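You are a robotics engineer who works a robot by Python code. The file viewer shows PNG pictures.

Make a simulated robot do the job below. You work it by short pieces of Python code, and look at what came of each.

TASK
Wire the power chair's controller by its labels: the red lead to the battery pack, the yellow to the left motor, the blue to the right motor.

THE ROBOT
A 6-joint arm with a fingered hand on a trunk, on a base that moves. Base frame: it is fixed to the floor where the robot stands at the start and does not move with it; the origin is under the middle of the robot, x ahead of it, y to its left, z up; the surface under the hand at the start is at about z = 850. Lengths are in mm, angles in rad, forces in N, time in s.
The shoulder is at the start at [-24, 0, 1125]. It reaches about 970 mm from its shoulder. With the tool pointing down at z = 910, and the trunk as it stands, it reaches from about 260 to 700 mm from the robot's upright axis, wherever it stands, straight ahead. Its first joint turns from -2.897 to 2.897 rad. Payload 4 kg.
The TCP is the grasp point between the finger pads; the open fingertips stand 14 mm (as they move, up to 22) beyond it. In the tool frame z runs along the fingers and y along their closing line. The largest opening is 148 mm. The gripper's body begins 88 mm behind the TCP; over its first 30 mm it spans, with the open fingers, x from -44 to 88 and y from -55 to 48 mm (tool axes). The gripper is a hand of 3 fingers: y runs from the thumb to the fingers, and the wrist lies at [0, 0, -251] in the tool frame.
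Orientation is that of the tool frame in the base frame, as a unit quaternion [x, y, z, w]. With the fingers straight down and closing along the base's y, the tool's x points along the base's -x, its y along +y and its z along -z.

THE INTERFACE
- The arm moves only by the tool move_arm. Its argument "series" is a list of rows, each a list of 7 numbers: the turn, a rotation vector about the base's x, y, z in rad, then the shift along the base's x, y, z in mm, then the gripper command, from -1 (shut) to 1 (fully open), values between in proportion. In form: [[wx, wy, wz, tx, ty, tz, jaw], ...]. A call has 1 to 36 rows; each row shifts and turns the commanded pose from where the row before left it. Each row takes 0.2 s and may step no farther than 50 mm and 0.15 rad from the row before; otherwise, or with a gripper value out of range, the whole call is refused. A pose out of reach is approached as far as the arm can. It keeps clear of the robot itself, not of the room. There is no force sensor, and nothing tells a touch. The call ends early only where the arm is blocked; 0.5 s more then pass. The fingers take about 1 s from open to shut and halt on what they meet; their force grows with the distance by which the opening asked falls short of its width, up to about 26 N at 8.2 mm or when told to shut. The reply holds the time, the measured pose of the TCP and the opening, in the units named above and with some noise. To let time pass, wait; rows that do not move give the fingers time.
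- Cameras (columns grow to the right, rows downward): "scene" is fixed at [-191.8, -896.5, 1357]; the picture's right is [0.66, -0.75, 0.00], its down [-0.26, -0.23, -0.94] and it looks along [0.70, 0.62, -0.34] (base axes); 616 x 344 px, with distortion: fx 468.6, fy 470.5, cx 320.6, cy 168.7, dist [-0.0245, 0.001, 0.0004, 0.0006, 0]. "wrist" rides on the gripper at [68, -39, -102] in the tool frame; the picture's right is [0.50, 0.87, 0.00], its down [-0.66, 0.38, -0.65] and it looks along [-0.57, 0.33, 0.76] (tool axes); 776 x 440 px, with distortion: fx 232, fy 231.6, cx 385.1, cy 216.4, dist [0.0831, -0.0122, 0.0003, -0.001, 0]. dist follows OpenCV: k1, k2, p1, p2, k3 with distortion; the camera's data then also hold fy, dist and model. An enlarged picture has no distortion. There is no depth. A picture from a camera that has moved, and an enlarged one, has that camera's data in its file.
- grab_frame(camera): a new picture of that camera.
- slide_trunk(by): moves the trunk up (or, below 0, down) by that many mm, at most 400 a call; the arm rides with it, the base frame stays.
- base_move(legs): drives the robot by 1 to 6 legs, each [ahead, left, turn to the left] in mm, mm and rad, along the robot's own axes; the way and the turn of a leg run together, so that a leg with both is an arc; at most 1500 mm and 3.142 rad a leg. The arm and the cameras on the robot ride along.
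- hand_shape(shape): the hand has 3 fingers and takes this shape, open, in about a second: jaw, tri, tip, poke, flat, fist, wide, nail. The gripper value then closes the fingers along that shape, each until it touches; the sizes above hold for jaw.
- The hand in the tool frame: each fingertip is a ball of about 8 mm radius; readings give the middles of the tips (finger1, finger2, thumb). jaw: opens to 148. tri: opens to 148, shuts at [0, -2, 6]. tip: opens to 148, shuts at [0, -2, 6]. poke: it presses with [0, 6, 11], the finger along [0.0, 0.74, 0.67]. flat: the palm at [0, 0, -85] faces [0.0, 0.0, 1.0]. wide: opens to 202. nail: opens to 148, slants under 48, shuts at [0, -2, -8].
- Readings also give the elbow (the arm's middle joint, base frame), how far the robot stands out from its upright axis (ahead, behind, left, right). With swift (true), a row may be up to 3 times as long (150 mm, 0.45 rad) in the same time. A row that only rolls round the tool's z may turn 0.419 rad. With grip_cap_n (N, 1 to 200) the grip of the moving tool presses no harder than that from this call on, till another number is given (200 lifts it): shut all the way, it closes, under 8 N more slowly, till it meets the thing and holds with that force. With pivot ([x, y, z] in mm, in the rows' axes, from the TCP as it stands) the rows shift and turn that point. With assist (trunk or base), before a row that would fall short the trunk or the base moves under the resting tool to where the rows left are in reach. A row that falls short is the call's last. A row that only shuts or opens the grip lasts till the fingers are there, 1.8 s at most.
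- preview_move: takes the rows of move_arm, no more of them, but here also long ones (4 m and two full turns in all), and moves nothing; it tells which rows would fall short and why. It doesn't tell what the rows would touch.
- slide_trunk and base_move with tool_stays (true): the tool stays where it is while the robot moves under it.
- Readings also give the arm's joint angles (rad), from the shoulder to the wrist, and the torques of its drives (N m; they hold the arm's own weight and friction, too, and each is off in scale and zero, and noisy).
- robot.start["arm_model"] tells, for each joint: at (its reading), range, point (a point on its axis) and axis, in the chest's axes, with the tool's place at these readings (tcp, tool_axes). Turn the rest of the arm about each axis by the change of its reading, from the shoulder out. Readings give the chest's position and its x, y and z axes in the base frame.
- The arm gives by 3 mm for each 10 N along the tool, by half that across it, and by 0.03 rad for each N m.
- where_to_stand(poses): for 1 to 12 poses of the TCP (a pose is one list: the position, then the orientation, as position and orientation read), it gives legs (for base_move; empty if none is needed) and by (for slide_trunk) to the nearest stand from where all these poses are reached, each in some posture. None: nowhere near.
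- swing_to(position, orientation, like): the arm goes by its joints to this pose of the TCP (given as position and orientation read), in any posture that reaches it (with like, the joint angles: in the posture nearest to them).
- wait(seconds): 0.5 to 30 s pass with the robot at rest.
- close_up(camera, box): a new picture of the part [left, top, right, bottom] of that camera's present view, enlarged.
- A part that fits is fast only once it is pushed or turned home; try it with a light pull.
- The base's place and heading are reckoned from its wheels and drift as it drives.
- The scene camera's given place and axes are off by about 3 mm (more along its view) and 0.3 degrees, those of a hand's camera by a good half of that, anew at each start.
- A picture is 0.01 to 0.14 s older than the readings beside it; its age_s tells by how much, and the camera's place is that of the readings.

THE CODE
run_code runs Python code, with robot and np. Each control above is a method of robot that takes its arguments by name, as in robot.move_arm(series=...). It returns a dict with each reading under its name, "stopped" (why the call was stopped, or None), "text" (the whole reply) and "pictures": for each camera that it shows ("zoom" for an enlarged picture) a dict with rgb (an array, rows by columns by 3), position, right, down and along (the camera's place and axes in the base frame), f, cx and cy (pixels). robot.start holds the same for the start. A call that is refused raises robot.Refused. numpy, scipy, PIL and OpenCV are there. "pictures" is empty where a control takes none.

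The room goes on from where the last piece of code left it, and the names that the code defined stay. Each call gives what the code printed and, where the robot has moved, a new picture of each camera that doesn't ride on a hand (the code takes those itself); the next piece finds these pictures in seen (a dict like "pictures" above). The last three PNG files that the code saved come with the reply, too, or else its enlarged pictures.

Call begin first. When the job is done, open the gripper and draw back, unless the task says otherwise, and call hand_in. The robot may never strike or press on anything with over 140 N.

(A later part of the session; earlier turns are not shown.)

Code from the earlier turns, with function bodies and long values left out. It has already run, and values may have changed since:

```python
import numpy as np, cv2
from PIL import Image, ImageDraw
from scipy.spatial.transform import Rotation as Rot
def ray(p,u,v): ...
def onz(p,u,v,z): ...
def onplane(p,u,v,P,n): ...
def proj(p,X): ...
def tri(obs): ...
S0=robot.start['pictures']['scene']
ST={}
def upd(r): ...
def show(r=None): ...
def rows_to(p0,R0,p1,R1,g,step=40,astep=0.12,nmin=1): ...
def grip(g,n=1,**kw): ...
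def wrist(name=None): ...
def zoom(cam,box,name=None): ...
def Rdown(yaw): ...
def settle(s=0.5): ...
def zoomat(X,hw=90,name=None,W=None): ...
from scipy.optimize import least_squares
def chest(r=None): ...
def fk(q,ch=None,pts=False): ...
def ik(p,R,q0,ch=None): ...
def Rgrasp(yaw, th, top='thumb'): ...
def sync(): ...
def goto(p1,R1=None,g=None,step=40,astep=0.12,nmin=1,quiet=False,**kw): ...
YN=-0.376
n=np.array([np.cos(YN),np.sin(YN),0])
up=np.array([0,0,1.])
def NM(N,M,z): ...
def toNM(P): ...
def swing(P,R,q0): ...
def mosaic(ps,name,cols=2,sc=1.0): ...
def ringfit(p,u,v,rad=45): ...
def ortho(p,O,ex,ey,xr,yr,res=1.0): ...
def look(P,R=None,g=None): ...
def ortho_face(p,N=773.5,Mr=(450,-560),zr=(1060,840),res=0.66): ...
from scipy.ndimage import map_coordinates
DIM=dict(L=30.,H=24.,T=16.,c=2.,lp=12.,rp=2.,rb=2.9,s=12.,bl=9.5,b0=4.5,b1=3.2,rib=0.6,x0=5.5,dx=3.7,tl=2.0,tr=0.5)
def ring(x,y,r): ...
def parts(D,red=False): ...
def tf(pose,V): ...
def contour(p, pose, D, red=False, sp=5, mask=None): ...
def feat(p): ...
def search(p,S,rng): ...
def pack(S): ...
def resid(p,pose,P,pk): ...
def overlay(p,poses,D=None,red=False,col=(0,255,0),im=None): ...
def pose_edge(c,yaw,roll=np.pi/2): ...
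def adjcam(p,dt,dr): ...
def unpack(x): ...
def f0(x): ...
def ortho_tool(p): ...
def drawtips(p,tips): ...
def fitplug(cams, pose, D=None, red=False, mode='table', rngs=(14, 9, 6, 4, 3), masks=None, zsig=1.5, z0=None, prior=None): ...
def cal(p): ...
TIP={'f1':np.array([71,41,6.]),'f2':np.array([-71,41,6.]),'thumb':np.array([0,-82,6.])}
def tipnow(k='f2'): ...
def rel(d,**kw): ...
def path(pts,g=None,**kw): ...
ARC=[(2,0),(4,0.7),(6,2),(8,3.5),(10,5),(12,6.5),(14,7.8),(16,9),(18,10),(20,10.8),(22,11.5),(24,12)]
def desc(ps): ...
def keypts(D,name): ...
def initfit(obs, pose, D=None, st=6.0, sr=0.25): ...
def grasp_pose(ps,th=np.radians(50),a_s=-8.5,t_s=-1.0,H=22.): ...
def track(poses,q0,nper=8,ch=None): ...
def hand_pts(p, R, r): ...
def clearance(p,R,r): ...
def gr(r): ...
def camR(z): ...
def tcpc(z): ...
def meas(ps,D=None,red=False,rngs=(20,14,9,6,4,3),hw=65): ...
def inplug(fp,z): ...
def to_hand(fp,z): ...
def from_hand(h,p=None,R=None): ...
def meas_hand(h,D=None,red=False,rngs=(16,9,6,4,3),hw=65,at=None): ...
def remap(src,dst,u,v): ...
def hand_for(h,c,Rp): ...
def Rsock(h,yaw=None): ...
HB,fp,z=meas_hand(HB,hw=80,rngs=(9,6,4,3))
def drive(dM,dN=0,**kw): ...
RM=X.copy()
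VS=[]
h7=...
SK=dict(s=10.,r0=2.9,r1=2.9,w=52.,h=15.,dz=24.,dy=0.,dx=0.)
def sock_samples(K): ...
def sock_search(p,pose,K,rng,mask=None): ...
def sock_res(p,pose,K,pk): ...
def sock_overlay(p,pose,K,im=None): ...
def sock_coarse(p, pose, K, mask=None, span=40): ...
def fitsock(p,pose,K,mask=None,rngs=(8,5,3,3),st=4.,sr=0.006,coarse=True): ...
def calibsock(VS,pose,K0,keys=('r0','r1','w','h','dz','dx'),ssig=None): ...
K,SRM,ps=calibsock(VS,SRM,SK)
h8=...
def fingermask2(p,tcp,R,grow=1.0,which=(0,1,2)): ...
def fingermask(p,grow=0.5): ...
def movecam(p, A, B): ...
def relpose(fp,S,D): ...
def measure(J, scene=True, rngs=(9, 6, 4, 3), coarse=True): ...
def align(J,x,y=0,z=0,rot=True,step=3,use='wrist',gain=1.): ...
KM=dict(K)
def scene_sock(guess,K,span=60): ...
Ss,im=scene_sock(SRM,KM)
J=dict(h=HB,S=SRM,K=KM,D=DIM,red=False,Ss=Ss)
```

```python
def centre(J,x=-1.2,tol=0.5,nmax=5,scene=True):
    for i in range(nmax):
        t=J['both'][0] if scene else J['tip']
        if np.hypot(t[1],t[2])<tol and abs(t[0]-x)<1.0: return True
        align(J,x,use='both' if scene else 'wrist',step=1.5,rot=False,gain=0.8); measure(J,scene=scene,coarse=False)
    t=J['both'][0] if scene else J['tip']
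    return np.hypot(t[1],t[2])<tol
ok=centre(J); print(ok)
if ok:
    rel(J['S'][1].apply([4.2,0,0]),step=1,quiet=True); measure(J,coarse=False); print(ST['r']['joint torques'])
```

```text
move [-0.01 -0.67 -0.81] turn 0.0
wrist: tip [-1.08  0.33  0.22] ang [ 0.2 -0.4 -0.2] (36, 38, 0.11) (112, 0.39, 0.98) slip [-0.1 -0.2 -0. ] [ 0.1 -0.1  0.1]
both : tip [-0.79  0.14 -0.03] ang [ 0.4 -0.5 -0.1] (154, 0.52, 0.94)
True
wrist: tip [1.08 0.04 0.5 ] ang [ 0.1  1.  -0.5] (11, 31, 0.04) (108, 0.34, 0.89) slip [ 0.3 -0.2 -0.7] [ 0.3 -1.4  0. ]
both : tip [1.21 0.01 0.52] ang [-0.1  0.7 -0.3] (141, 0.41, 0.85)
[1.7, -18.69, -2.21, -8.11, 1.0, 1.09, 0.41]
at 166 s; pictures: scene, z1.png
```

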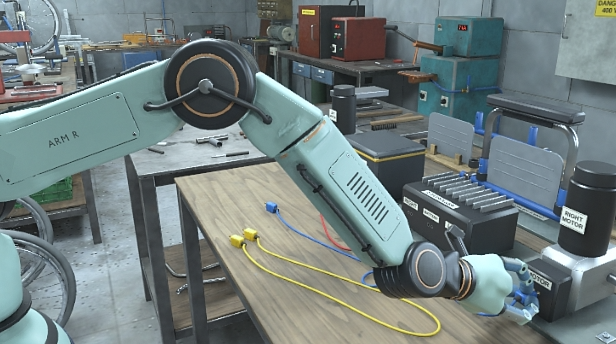

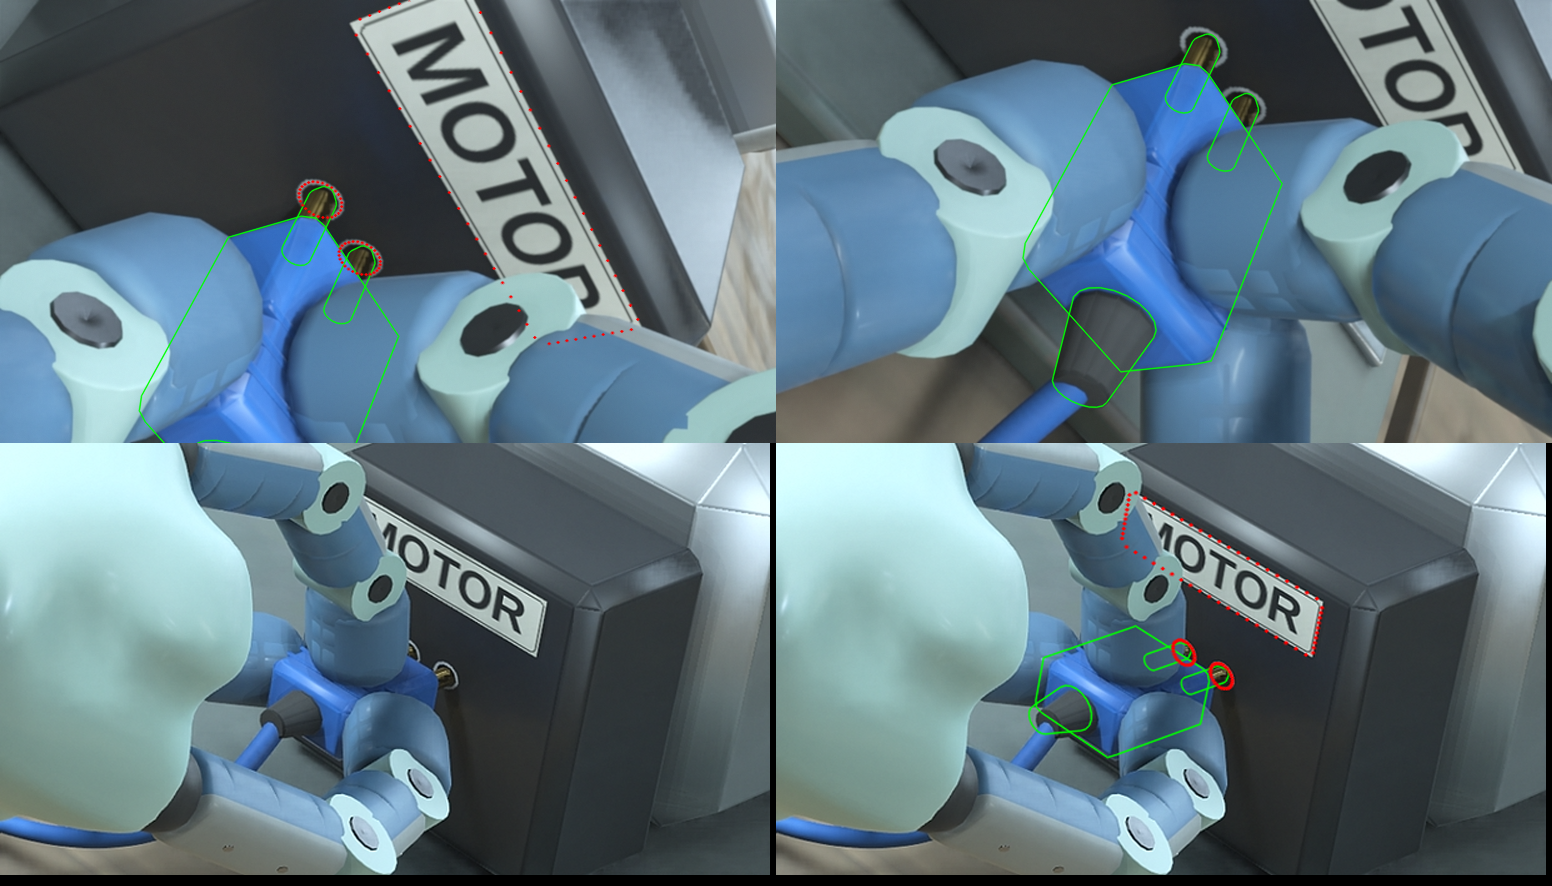

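```python
def measure_in(J,scene=True,rngs=(9,6,4,3)):
    settle(); W=wrist(); pl=from_hand(J['h'])
    zs=cal(zoomat(J['S'][0]+[0,0,10],75,W=W)); zp=cal(zoomat(pl[0],75,W=W))
    zs['mask']=fingermask(zs,1.0); zp['mask']=fingermask(zp)
    pl=from_hand(J['h'],tcpc(zp),zp['R'])
    ms=zs['mask'].copy()
    for V in parts(J['D'],J['red'])[:1]:
        h=cv2.convexHull(proj(zs,tf(pl,V)).astype(np.int32)); cv2.fillConvexPoly(ms,h,1); cv2.polylines(ms,[h],True,1,12)
    S,qs=fitsock(zs,J['S'],J['K'],ms,coarse=False,rngs=(16,12,8,5,3),st=1.5,sr=0.003)
    def pinmask(p,mk):
        mk=mk.copy(); an=np.linspace(0,6.28,16)
        for y in(J['K']['s']/2,-J['K']['s']/2):
            X=np.array([[x,y+4*np.cos(a),4*np.sin(a)] for a in an for x in(-1,12)])
            cv2.fillConvexPoly(mk,cv2.convexHull(proj(p,tf(S,X)).astype(np.int32)),1)
        return mk
    cams=[zp]; mks=[pinmask(zp,zp['mask'])]
    if scene:
        c=proj(S0,J['Ss'][0]-15*n+[0,0,6])[0]; c=[np.clip(c[0],52,616-52),np.clip(c[1],29,344-29)]
        sc=zoom('scene',[c[0]-51.5,c[1]-29,c[0]+51.5,c[1]+29]); sc=movecam(sc,J['Ss'],S)
        if scene!='view': cams.append(sc); mks.append(pinmask(sc,fingermask2(sc,tcpc(zp),zp['R'],0.5)))
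    fp,qp=fitplug(cams,pl,J['D'],J['red'],mode='free',masks=mks,rngs=rngs,prior=1.5)
    tip,an=relpose(fp,S,J['D']); h2=to_hand(fp,zp); tc=S[1].inv().apply(tcpc(zp)-S[0])
    print('tip',tip.round(2),'ang',an.round(1),qs,qp,'slip',(h2[0]-J['h'][0]).round(1),np.degrees((h2[1]*J['h'][1].inv()).as_rotvec()).round(1),'tcp',tc.round(1),'tq',ST['r']['joint torques'])
    ims=[sock_overlay(zs,S,J['K'],overlay(zs,[fp],J['D'],J['red'])),zp['rgb']]
    if scene:
        big=lambda im:cv2.resize(im,None,fx=1.25,fy=1.25,interpolation=cv2.INTER_CUBIC)
        ims+=[big(sc['rgb']),big(sock_overlay(sc,S,J['K'],overlay(sc,[fp],J['D'],J['red'])))]
    J.update(h=h2,S=S,fp=fp,tip=tip,an=an,zp=zp,zs=zs,ims=ims); mosaic(ims,'z1.png')
    return tip,an
def push(J,x,y=0,z=0,step=1): return rel(J['S'][1].apply([x,y,z]),step=step,quiet=True)
measure_in(J)
push(J,1.5,0,-0.8); measure_in(J)
```

```text
tip [1.86 0.03 0.79] ang [-0.5 -0.7  0.8] (34, 35, 0.14) (93, 0.46, 0.89) slip [-0.4  0.3  0.7] [-0.  2. -1.] tcp [-33.5   0.9  12.4] tq [1.8, -18.97, -1.8, -9.09, 0.89, 1.1, 0.48]
tip [2.85 0.11 0.73] ang [-0.5 -1.4  0.6] (27, 37, 0.14) (92, 0.52, 0.95) slip [-0.3  0.1 -0.1] [-0.3  0.4  0. ] tcp [-32.4   1.3  12.2] tq [1.9, -18.66, -1.72, -8.01, 0.72, 1.14, 0.4]
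at 168 s; pictures: scene, z1.png
```

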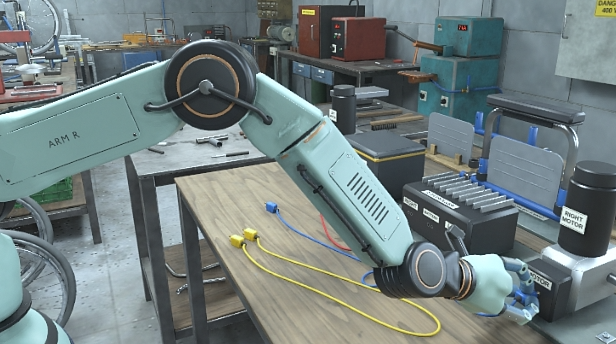

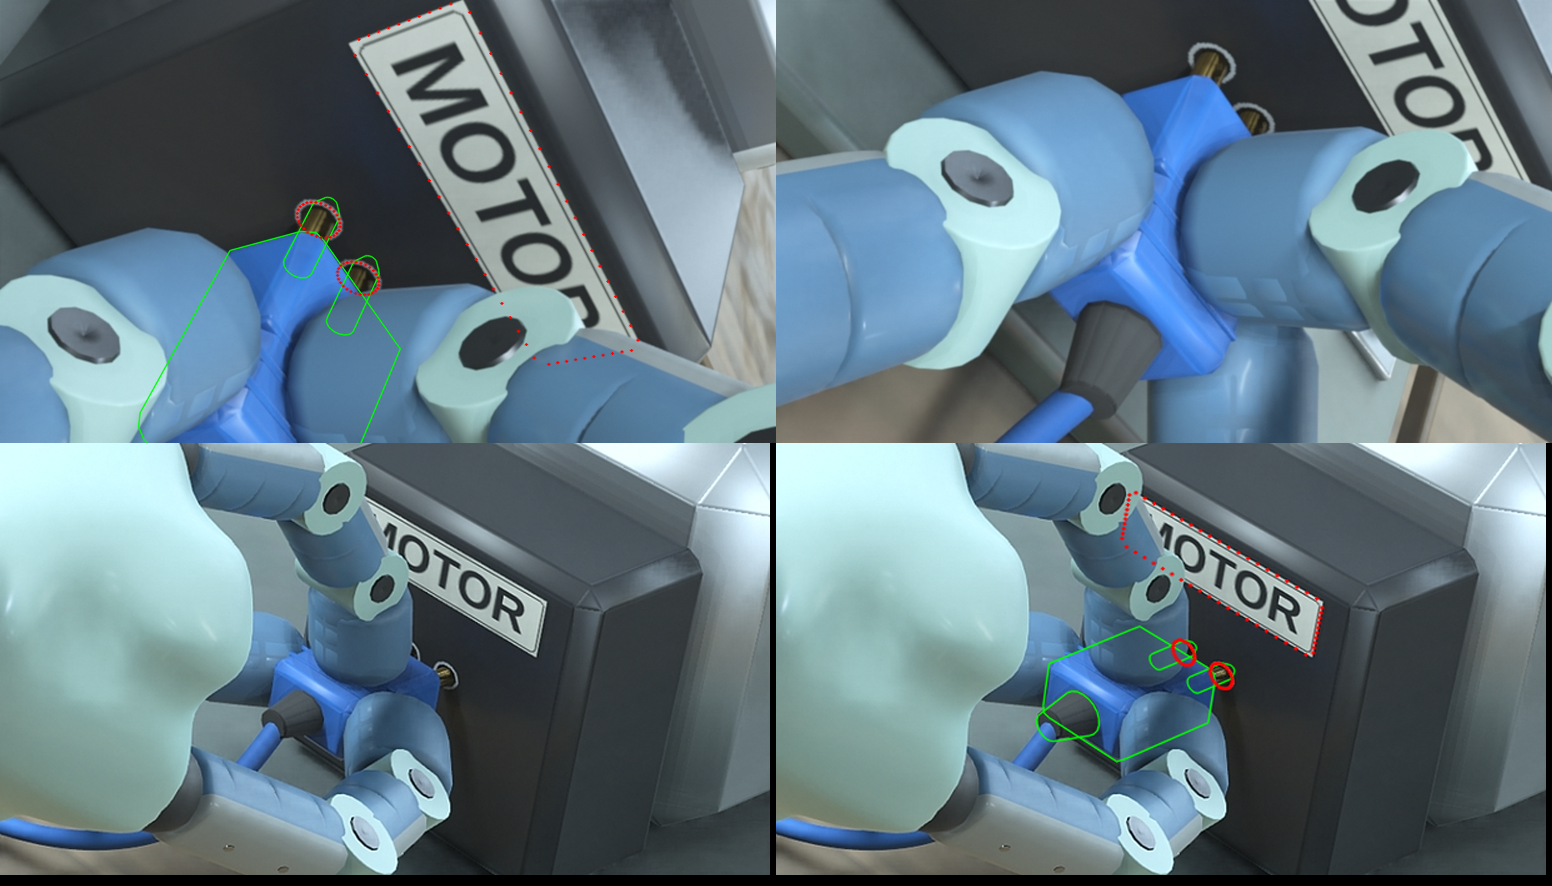

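```python
push(J,3,0,0); measure_in(J)
push(J,3,0,0); measure_in(J)
```

```text
tip [5.28 0.08 0.81] ang [-0.4 -1.5  0.7] (15, 31, 0.13) (90, 0.51, 0.91) slip [-0.2  0.2 -0.4] [-0.1  0.1  0.1] tcp [-29.6   1.5  12.1] tq [1.35, -18.27, -1.91, -8.45, 0.77, 1.12, 0.49]
tip [6.37 0.33 1.27] ang [-0.5 -1.4  1.3] (11, 29, 0.05) (85, 0.5, 0.89) slip [ 0.2 -0.5  0.2] [ 0.5  0.4 -0.2] tcp [-28.7   1.   12.8] tq [1.12, -19.57, -1.67, -11.36, 1.06, 1.54, 0.48]
at 171 s; pictures: scene, z1.png
```

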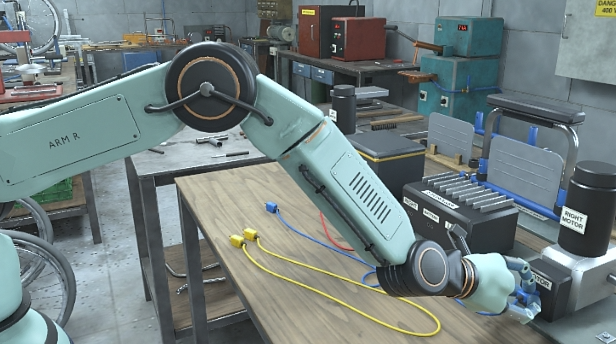

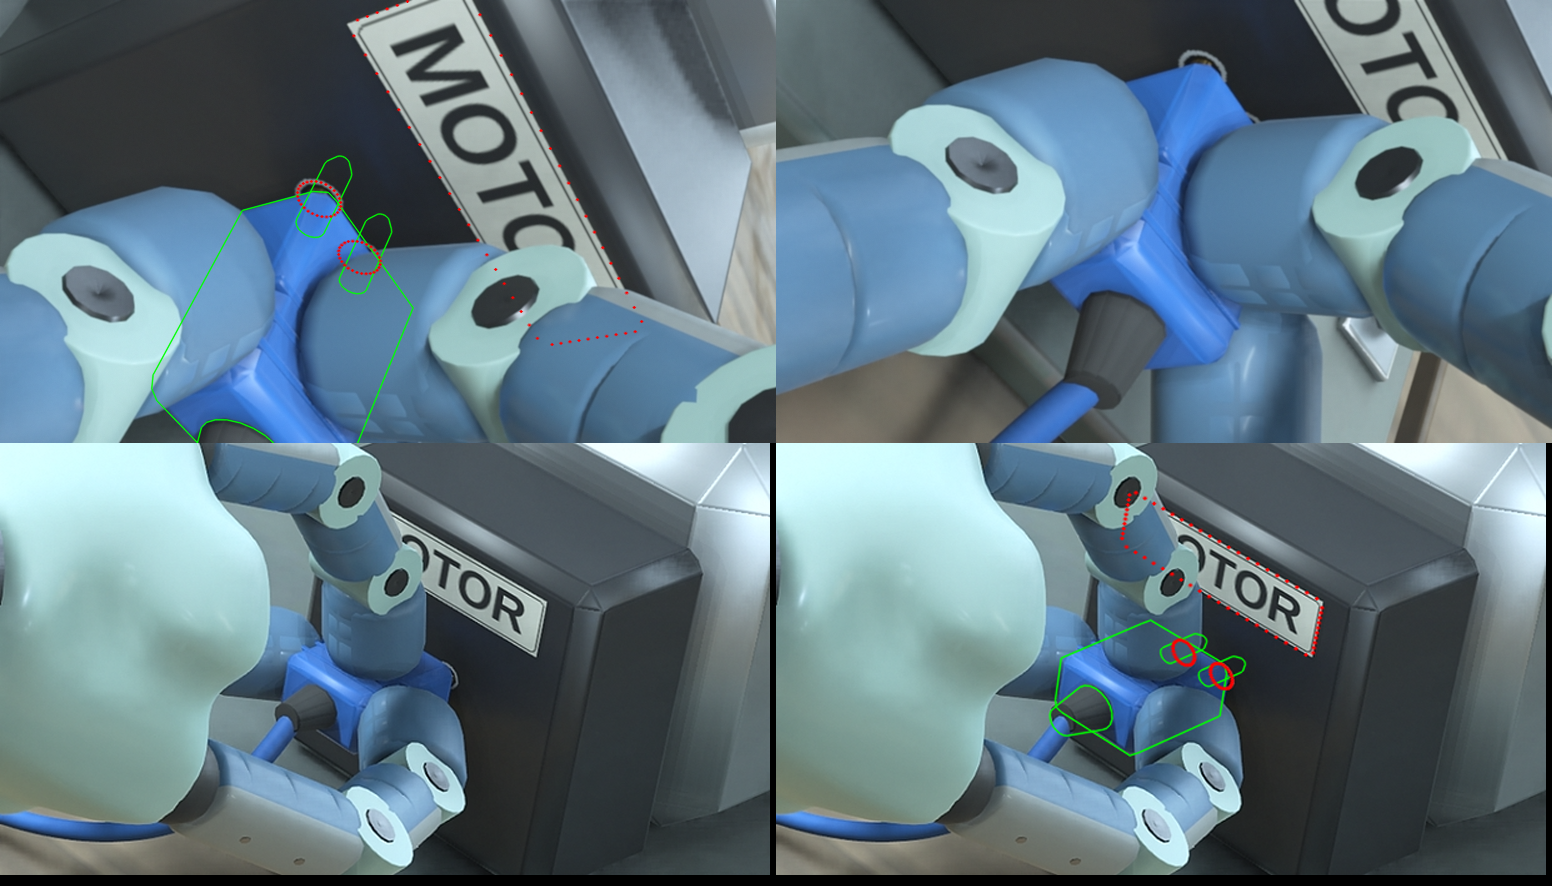

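```python
push(J,3,0,-0.8); measure_in(J)
push(J,3,0,-0.4); measure_in(J)
```

```text
tip [7.41 0.2  1.18] ang [-0.5 -1.7  1. ] (0, 34, 0.07) (85, 0.54, 0.94) slip [-0.1  0.4 -0.5] [-0.4  0.2  0.1] tcp [-27.2   1.4  12.2] tq [0.45, -19.26, -1.7, -11.57, 1.16, 1.71, 0.36]
tip [10.7   0.43  1.31] ang [-0.5 -2.4  1.6] (0, 27, 0.04) (84, 0.49, 0.87) slip [ 0.3 -0.3  0.4] [ 0.   0.8 -0.1] tcp [-24.3   1.   12.1] tq [1.13, -19.13, -2.12, -10.94, 1.3, 1.27, 0.41]
at 175 s; pictures: scene, z1.png
```

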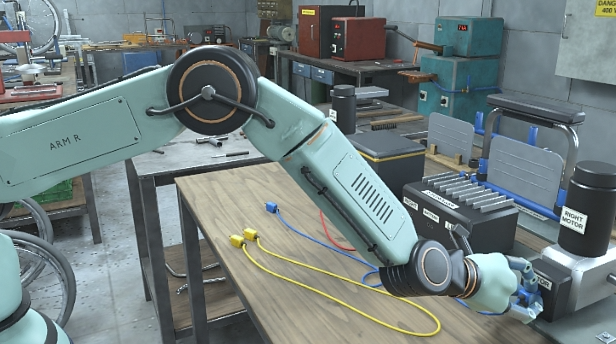

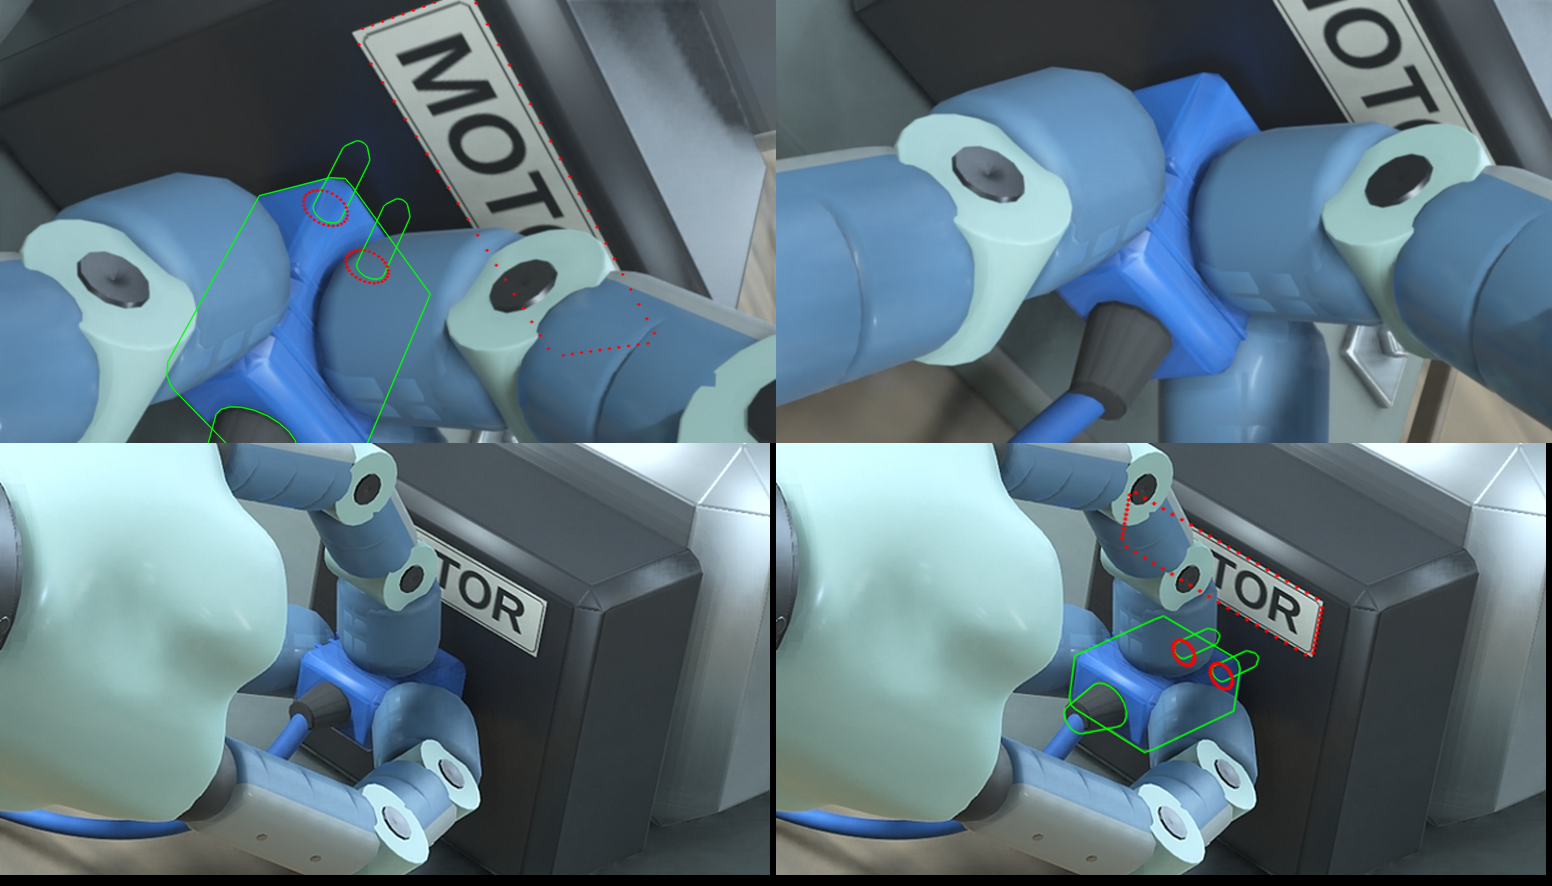

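```python
push(J,2.5,0,0); measure_in(J)
push(J,2.5,0,0); measure_in(J)
```

```text
tip [11.67  0.32  1.44] ang [-0.6 -2.2  1.1] (0, 22, 0.04) (86, 0.48, 0.86) slip [-0.8  0.2 -0.7] [-0.2 -0.5 -0.1] tcp [-22.5   1.6  12.5] tq [0.49, -20.13, -1.67, -13.27, 1.55, 1.63, 0.45]
tip [13.65  2.53  5.81] ang [-1.2 -4.8  2.3] (0, 30, 0.07) (54, 0.68, 0.8) slip [ 1.4 -0.6 -1.5] [-0.4  2.7 -1. ] tcp [-19.5   1.9  14.3] tq [1.64, -18.07, -1.47, -11.2, 1.26, 0.68, 0.38]
at 178 s; pictures: scene, z1.png
```

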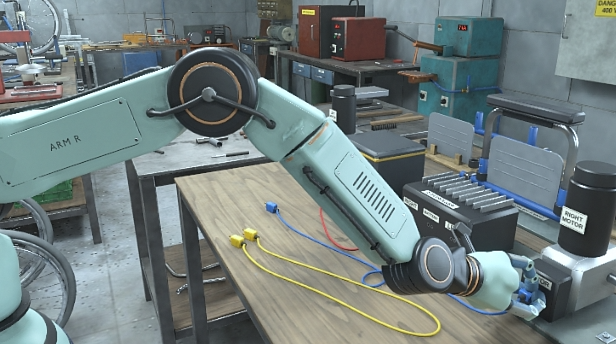

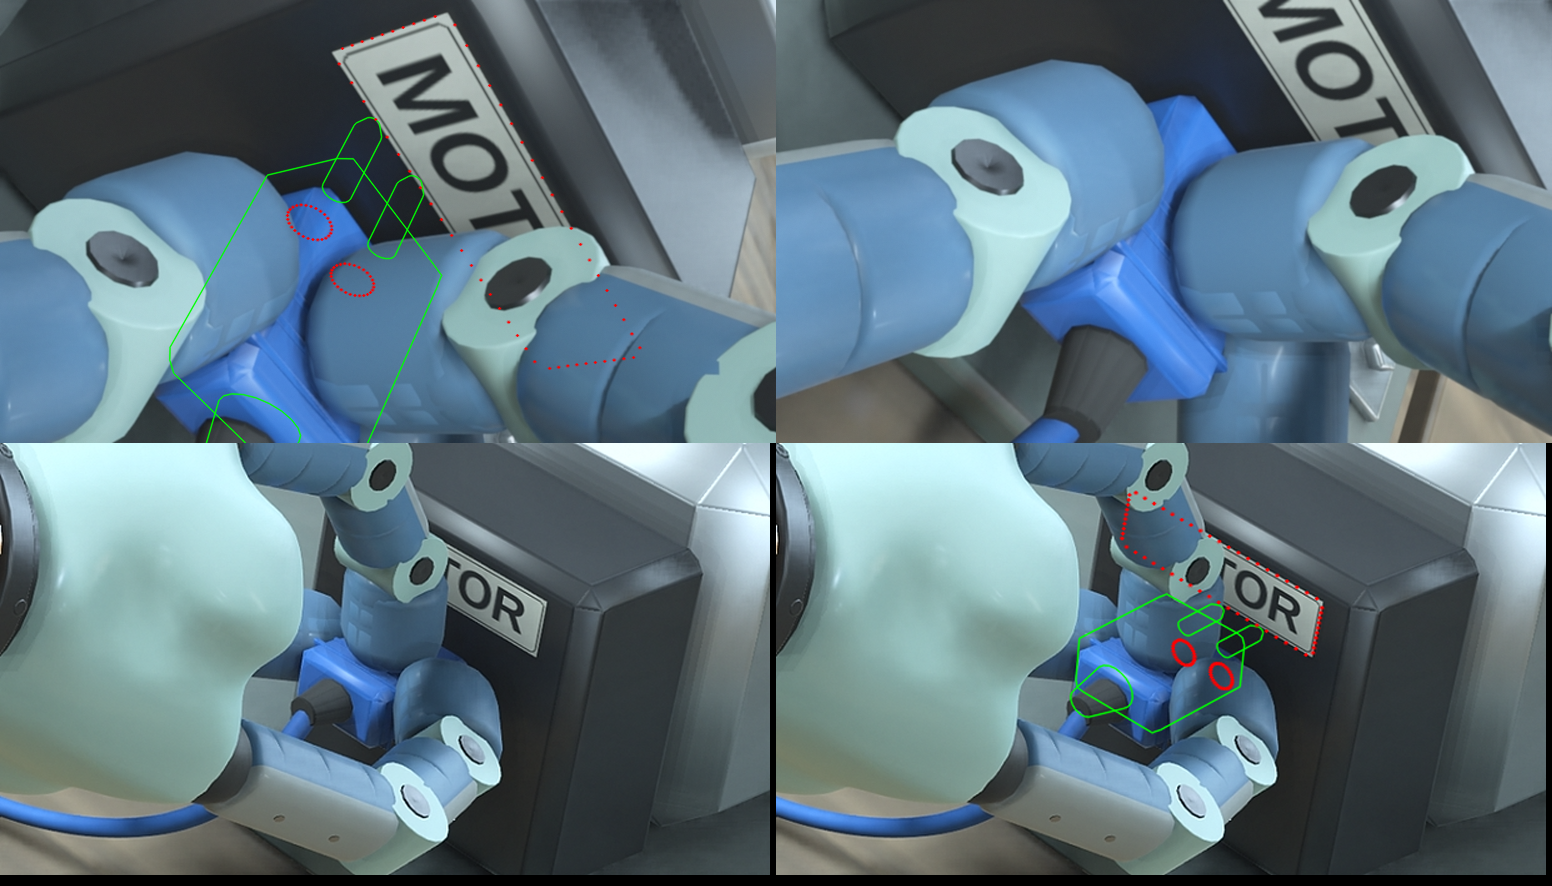

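```python
push(J,-5,0,0,step=2); print(ST['r']['joint torques'],ST['r']['fingertips'])
grip(gr(14),1); print(ST['r']['fingertips'],ST['r']['joint torques'])
grip(gr(20),1); print(ST['r']['fingertips'],ST['r']['joint torques'])
rel(J['S'][1].apply([-4,0,0]),g=gr(27),step=1,quiet=True); print(ST['r']['fingertips'],ST['r']['joint torques'])
rel(J['S'][1].apply([-22,0,12]),step=4,quiet=True)
grip(gr(40)); settle()
def seated(S,D): return (S[0]+S[1].apply([-D['L']/2,0,0]),S[1])
def inspect(J,scene=True):
    settle(); W=wrist(); zs=cal(zoomat(J['S'][0]+[0,0,8]-8*n,80,W=W)); mk=fingermask(zs,1.0); ms=mk.copy()
    for V in parts(J['D'],J['red'])[:1]:
        h=cv2.convexHull(proj(zs,tf(seated(J['S'],J['D']),V)).astype(np.int32)); cv2.fillConvexPoly(ms,h,1); cv2.polylines(ms,[h],True,1,40)
    S,qs=fitsock(zs,J['S'],J['K'],ms,coarse=False,rngs=(22,16,12,8,5,3),st=2,sr=0.003)
    D=dict(J['D']); D['lp']=0.01; D['tl']=0.001; D['rp']=D['rb']=0.5
    fp,qp=fitplug([zs],seated(S,D),D,J['red'],mode='free',masks=[mk],rngs=(12,9,6,4,3),prior=1.5)
    tip,an=relpose(fp,S,D); print('front face rel socket',tip.round(2),'ang',an.round(1),qs,qp)
    ims=[zs['rgb'],sock_overlay(zs,S,J['K'],overlay(zs,[seated(S,D)],D))]
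    if scene:
        c=proj(S0,J['Ss'][0]-15*n+[0,0,6])[0]; c=[np.clip(c[0],52,616-52),np.clip(c[1],29,344-29)]
        sc=zoom('scene',[c[0]-51.5,c[1]-29,c[0]+51.5,c[1]+29])
        big=lambda im:cv2.resize(im,None,fx=1.25,fy=1.25,interpolation=cv2.INTER_CUBIC)
        ims+=[big(sc['rgb']),big(overlay(sc,[seated(J['Ss'],D)],D))]
    mosaic(ims,'z1.png'); J['S']=S; J['zi']=zs
inspect(J)
```

```text
[2.42, -14.89, -1.81, -6.15, 0.71, -0.34, 0.34] [[-0.3, 1.2, -0.1], [-11.4, 11.4, 2.9], [0.2, -17.9, 3.8]]
[[-0.3, 1.2, -0.1], [-11.4, 11.4, 2.9], [0.2, -17.9, 3.8]] [2.11, -15.69, -2.31, -6.6, 0.58, -0.62, 0.43]
[[1.7, 1.5, 0.8], [-12.4, 12.6, 4.5], [-0.8, -19.2, 4.0]] [2.21, -16.03, -2.12, -7.21, 0.53, -0.16, 0.41]
[[21.9, 13.5, 6.5], [-24.7, 14.5, 6.6], [0.3, -27.1, 5.9]] [1.29, -20.99, -2.02, -10.0, 0.93, 2.17, 0.34]
front face rel socket [0.16 0.03 0.38] ang [ 0.  -0.7  0.4] (0, 48, 0.03) (117, 0.14, 0.99)
at 185 s; pictures: scene, z1.png
```

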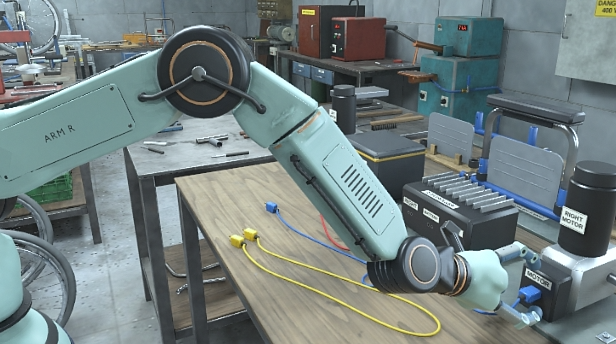

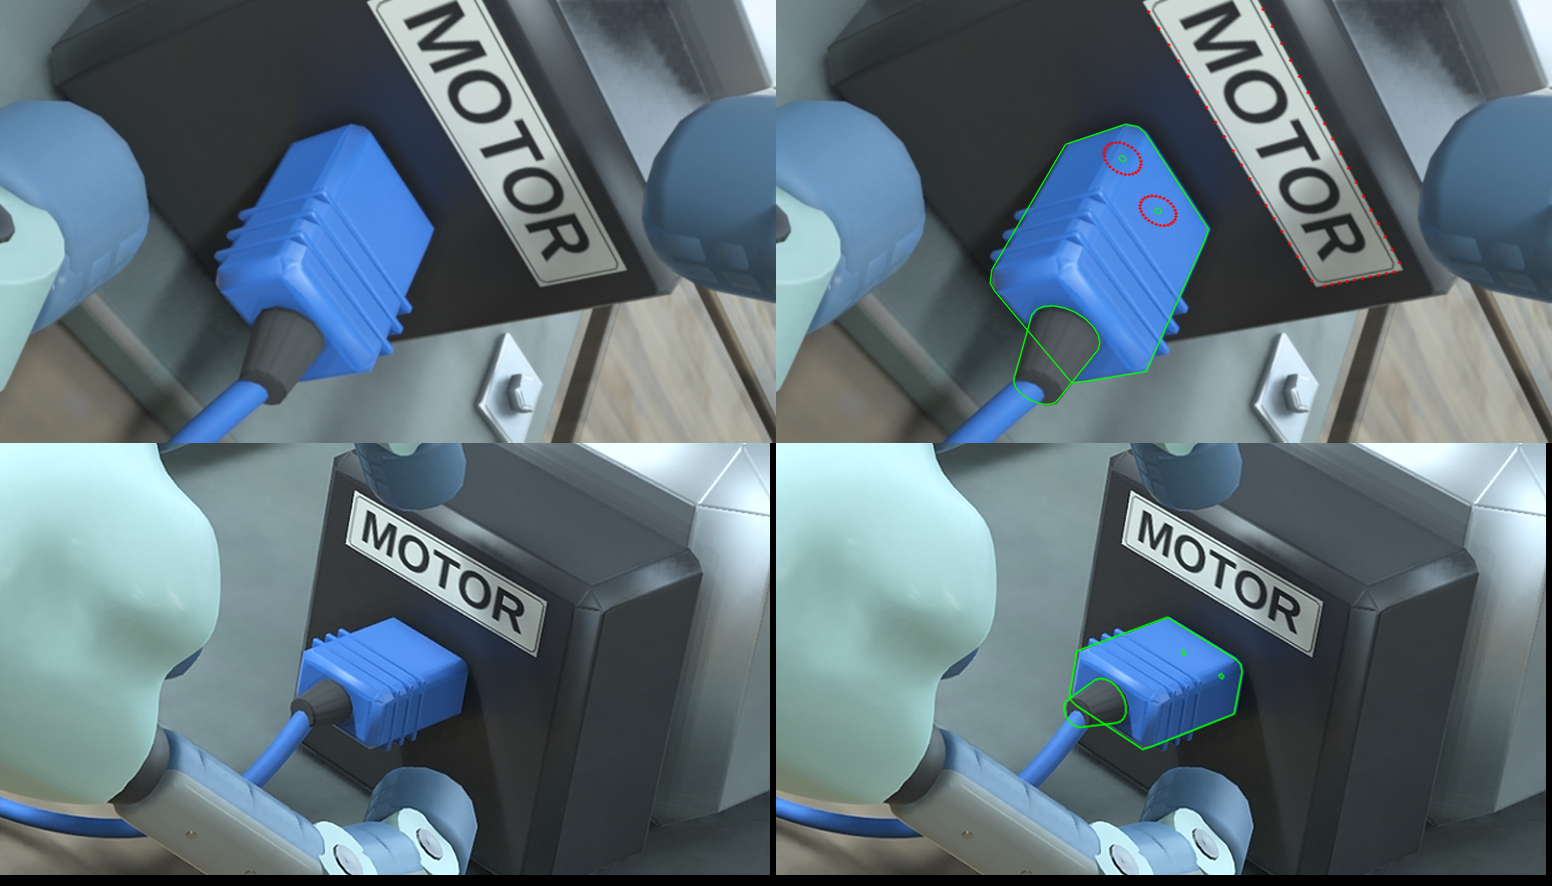

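```python
JB1=dict(J)
push(J,-30,0,40,step=10); rel(-40*n+[0,0,70],step=20)
Xs=onz(S0,272,208,861); print(Xs,toNM(Xs))
def check(poses,r=82):
    T=track([(ST['cp'],ST['cR'])]+poses,ST['r']['joint angles'],6)
    print('ik err',T[:,7].max().round(2),'min|J6|',np.abs(T[:,5]).min().round(2),'J5',T[:,4].min().round(2),T[:,4].max().round(2),'J7',T[:,6].min().round(2),T[:,6].max().round(2),'max step',np.abs(np.diff(T[:,:7],axis=0)).max().round(2),'end',T[-1,:7].round(2))
    cl=[]; pp=[(ST['cp'],ST['cR'])]+poses
    for (p0,R0),(p1,R1) in zip(pp[:-1],pp[1:]):
        w=(R1*R0.inv()).as_rotvec()
        for s in np.linspace(0,1,8): cl.append(clearance(np.array(p0)*(1-s)+np.array(p1)*s,Rot.from_rotvec(w*s)*R0,r)[0])
    print('clear',min(cl)); return T[:,7].max()<1 and np.abs(np.diff(T[:,:7],axis=0)).max()<0.9 and min(cl)[0]>0
Rt=Rgrasp(np.radians(75)-np.pi,np.radians(-12),'f2')
Pt=np.array([Xs[0]-8,Xs[1]-10,920])-Rt.apply(TIP['f2'])
ps_=[(NM(560,-300,1060),Rgrasp(YN,np.radians(10),'f1')),(np.array([Pt[0],Pt[1],1040]),Rt),(Pt,Rt)]
check(ps_)
zoom('scene',[230,170,450,300],'z2.png');
```

```text
[529.907 -96.969 861.   ] [528.496 104.389 861.   ]
ik err 0.0 min|J6| 0.37 J5 0.13 2.03 J7 -1.22 0.89 max step 0.68 end [-0.17  0.77  0.    1.2   0.21  0.97  0.84]
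clear (62.0, 5, 7)
at 188 s; pictures: scene, z2.png
```

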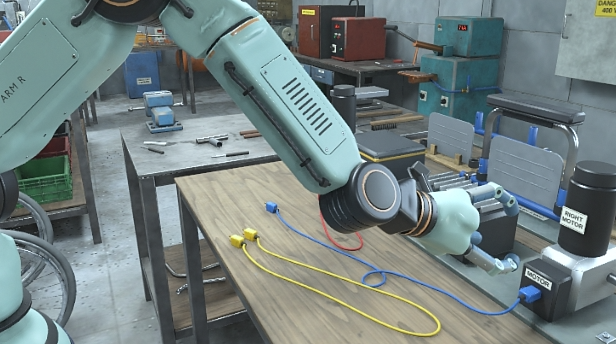

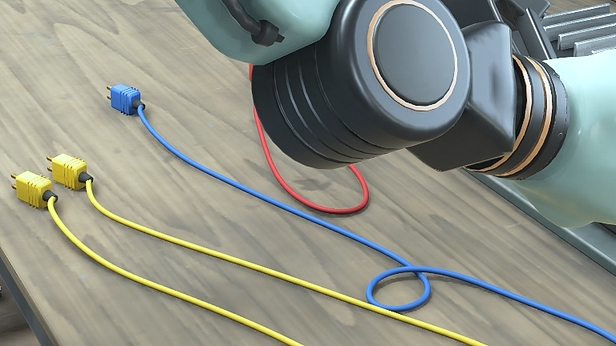

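```python
h9=r'''
def colmask(p,col):
    hsv=cv2.cvtColor(p['rgb'],cv2.COLOR_RGB2HSV).astype(int); H,S_,V_=hsv[...,0],hsv[...,1],hsv[...,2]
    if col=='b': return (H>102)&(H<120)&(S_>135)&(V_>60)
    if col=='y': return (H>20)&(H<35)&(S_>130)&(V_>80)
    if col=='r': return ((H<7)|(H>168))&(S_>110)&(V_>50)
def find_plug(z,guess,col,D,red=False,mask=None,span=18,yaws=np.arange(-40,41,8),pitches=(0,)):
    M=colmask(z,col).astype(np.float32)*2-1
    if mask is not None: M[mask>0]=0
    M=cv2.resize(M,None,fx=.25,fy=.25,interpolation=cv2.INTER_AREA); best=None; px=int(span*z['f']/np.linalg.norm(guess[0]-z['position'])/4)
    gold=cv2.resize(colmask(z,'y').astype(np.float32),None,fx=.25,fy=.25,interpolation=cv2.INTER_AREA)
    P=parts(D,red); pad=px+60; Mp=np.pad(M,pad); Gp=np.pad(gold,pad)
    for dy in yaws:
      for pt in pitches:
        a=guess[1].apply([1,0,0]); ax=np.cross([0,0,1.],a); ax/=np.linalg.norm(ax)
        ps=(guess[0],Rot.from_euler('z',np.radians(dy))*Rot.from_rotvec(ax*np.radians(pt))*guess[1])
        T=np.zeros((M.shape[0]+120,M.shape[1]+120),np.uint8); T2=T.copy()
        cv2.fillConvexPoly(T,cv2.convexHull((proj(z,tf(ps,P[0]))/4+60).astype(np.int32)),1)
        for k in(1,2): cv2.fillConvexPoly(T2,cv2.convexHull((proj(z,tf(ps,P[k]))/4+60).astype(np.int32)),1)
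        S=cv2.matchTemplate(Mp,T.astype(np.float32),cv2.TM_CCORR)+2*cv2.matchTemplate(Gp,(T2*(1-T)).astype(np.float32),cv2.TM_CCORR)
        k=np.unravel_index(np.argmax(S),S.shape)
        if best is None or S[k]>best[0]: best=(S[k],ps,(k[1]-px)*4,(k[0]-px)*4)
    _,ps,du,dv=best; c=proj(z,ps[0])[0]+[du,dv]
    return (onz(z,c[0],c[1],ps[0][2]),ps[1])
def locate(guess,col,D,red=False,mode='table',hw=85,**kw):
    settle(); z=cal(zoomat(guess[0],hw)); mk=fingermask2(z,tcpc(z),z['R'],1.0)
    g=find_plug(z,guess,col,D,red,mk,**kw)
    z=cal(zoomat(g[0],65)); mk=fingermask2(z,tcpc(z),z['R'],1.0); z['mask']=mk
    fp,q_=fitplug([z],g,D,red,mode=mode,masks=[mk],rngs=(16,12,9,6,4,3),z0=g[0][2],zsig=2)
    z['ov']=overlay(z,[fp],D,red); print('  plug',desc(fp),q_); return fp,z
def tipc(z,k='f2'):
    return tcpc(z)+z['R'].apply(TIP[k])
'''
open('helpers9.py','w').write(h9); exec(h9)
for P,R in ps_: goto(P,R,g=1,quiet=True)
B2,z=locate(pose_edge(Xs,np.radians(78)),'b',DIM,span=30)
mosaic([wrist(),z['ov']],'z1.png')
```

```text
plug c=[544.8 -88.1 861.2] NM=[539.1 118.2 861.2] yaw=87.6 pitchup=0.0 h_z=90.0 (112, 0.25, 0.98)
at 195 s; pictures: scene, z1.png
```

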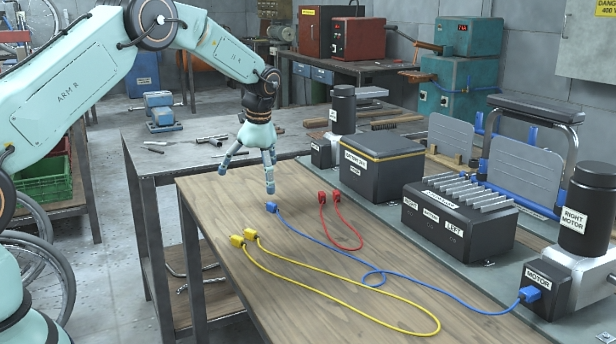

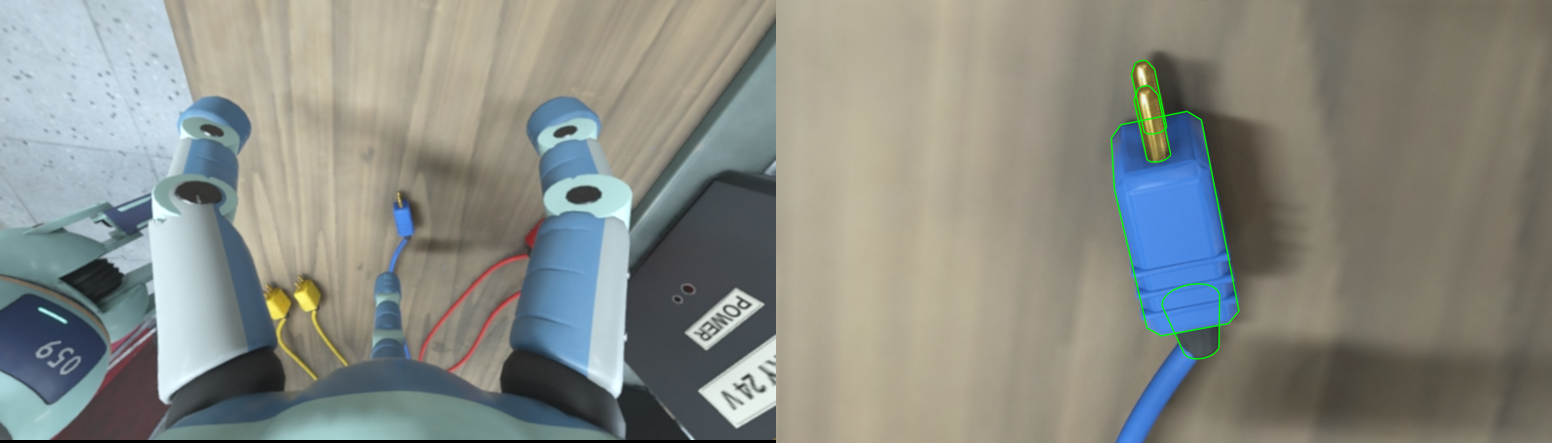

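```python
ARC2=ARC+[(26,12),(28,11.5),(30,11),(32,10)]
def topple(pl,z,col,D,red=False,off=20.,a_off=0.,sc=1.,front=True,dh=0.):
    a=pl[1].apply([1,0,0]); a[2]=0; a/=np.linalg.norm(a); l=np.array([-a[1],a[0],0]); yaw=np.arctan2(a[1],a[0])
    R=Rgrasp(yaw-np.pi if front else yaw,np.radians(-12),'f2')
    tgt=pl[0]-l*off+a*a_off; tgt[2]=850+19+dh
    P=tgt+[0,0,16]-R.apply(TIP['f2'])
    goto(ST['cp']+P-tcpc(z),R,step=10,quiet=True)
    pl,z=locate(pl,col,D,red,span=5,yaws=[0],hw=65)
    tgt=pl[0]-l*off+a*a_off; tgt[2]=850+19+dh; e=tgt-tipc(z); print('  tip err',e.round(1))
    rel([e[0],e[1],0],step=3,quiet=True); rel([0,0,e[2]],step=4,quiet=True)
    settle(); z1=cal(zoomat(pl[0],75)); print('  tip err',(tgt-tipc(z1)).round(1))
    C0=ST['cp'].copy()
    path([C0+l*(s*sc+off-D['T']/2-12.5)+up*h*sc for s,h in ARC2]); settle()
    z2=cal(zoomat(pl[0]+18*l,75))
    rel([0,0,20],step=4,quiet=True); settle(1.0)
    g=(np.array([*(pl[0]+l*(D['H']+D['T'])/2)[:2],860.]),Rot.from_euler('z',yaw))
    fp,z3=locate(g,col,D,red,mode='free',pitches=(0,12),yaws=np.arange(-32,33,8))
    c=proj(S0,g[0])[0]
    mosaic([z1,z2,z3['ov'],zoom('scene',[c[0]-60,c[1]-40,c[0]+60,c[1]+28])],'z1.png')
    return fp,z3
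B2f,z=topple(B2,z,'b',DIM,off=21)
```

```text
plug c=[544.4 -89.5 859.4] NM=[539.2 116.6 859.4] yaw=87.7 pitchup=0.0 h_z=90.0 (132, 0.26, 0.97)
  tip err [  1.8  -1.6 -13.7]
  tip err [ 0.2  0.1 -3.6]
  plug c=[542.2 -91.4 860. ] NM=[537.9 114.1 860. ] yaw=93.2 pitchup=5.6 h_z=-10.7 (66, 0.82, 0.82)
at 206 s; pictures: scene, z1.png
```

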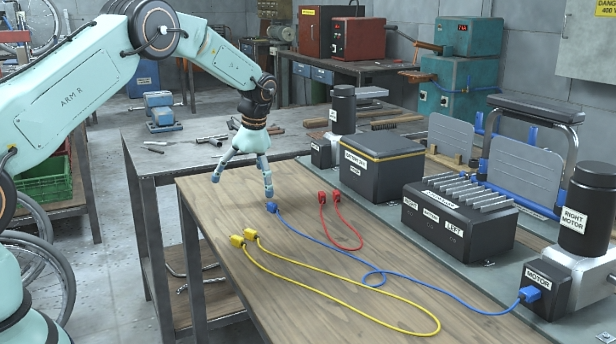

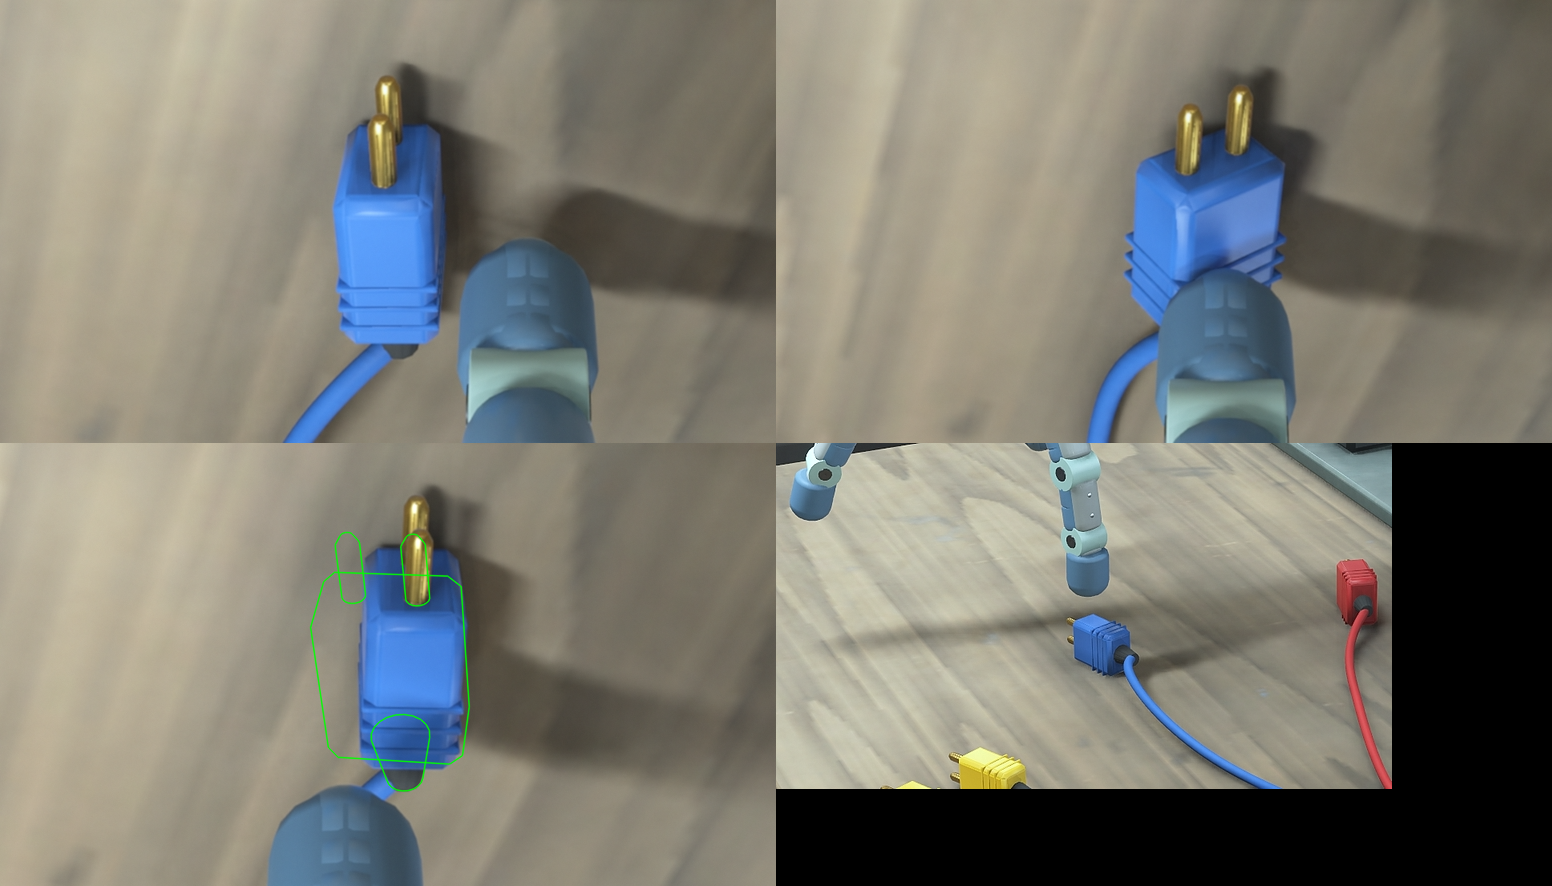

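```python
def topple_start(pl,z,col,D,red=False,off=20.,a_off=0.,front=True,dh=0.):
    a=pl[1].apply([1,0,0]); a[2]=0; a/=np.linalg.norm(a); l=np.array([-a[1],a[0],0]); yaw=np.arctan2(a[1],a[0])
    R=Rgrasp(yaw-np.pi if front else yaw,np.radians(-12),'f2')
    tg=lambda pl:pl[0]-l*off+a*a_off+up*(19+dh-D['H']/2)
    goto(ST['cp']+tg(pl)+[0,0,17]-R.apply(TIP['f2'])-tcpc(z),R,step=10,quiet=True)
    pl,z=locate(pl,col,D,red,span=5,yaws=[0],hw=65); e=tg(pl)-tipc(z); print('  tip err',e.round(1))
    rel([e[0],e[1],0],step=3,quiet=True); rel([0,0,e[2]+2],step=4,quiet=True)
    pl,z=locate(pl,col,D,red,span=5,yaws=[0],hw=65); e=tg(pl)-tipc(z); print('  tip err',e.round(1))
    rel(e,step=2,quiet=True)
    return dict(C0=ST['cp']+l*(off-D['T']/2-12.5),l=l,a=a,yaw=yaw,pl=pl,z=z)
def topple_go(Tp,pts):
    path([Tp['C0']+Tp['l']*s+up*h for s,h in pts]); settle()
    z=cal(zoomat(Tp['pl'][0]+15*Tp['l'],75)); print('  tip',((tipc(z)-Tp['pl'][0])@Tp['l']).round(1),(tipc(z)[2]-Tp['pl'][0][2]+11).round(1))
    return z
B2,z=locate(pose_edge([542,-91,860.5],np.radians(86)),'b',DIM,yaws=np.arange(-12,13,4))
Tp=topple_start(B2,z,'b',DIM,off=21,a_off=1)
ims=[Tp['z']['ov'],topple_go(Tp,ARC2[:12]),topple_go(Tp,ARC2[12:]),topple_go(Tp,[(34,9),(36,8),(37,7),(38,6)])]
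mosaic(ims,'z1.png')
```

```text
plug c=[544.9 -89.7 859.8] NM=[539.7 116.7 859.8] yaw=85.9 pitchup=0.0 h_z=90.0 (122, 0.25, 0.99)
  plug c=[545.6 -90.2 860. ] NM=[540.6 116.4 860. ] yaw=86.1 pitchup=0.0 h_z=90.0 (132, 0.27, 0.98)
  tip err [ -0.1  -0.3 -17.1]
  plug c=[544.6 -89.3 859. ] NM=[539.4 116.9 859. ] yaw=86.1 pitchup=0.0 h_z=90.0 (138, 0.31, 0.96)
  tip err [ 0.9  0.  -2.6]
  tip 2.1 31.9
  tip 10.3 28.3
  tip 16.6 25.8
at 217 s; pictures: scene, z1.png
```

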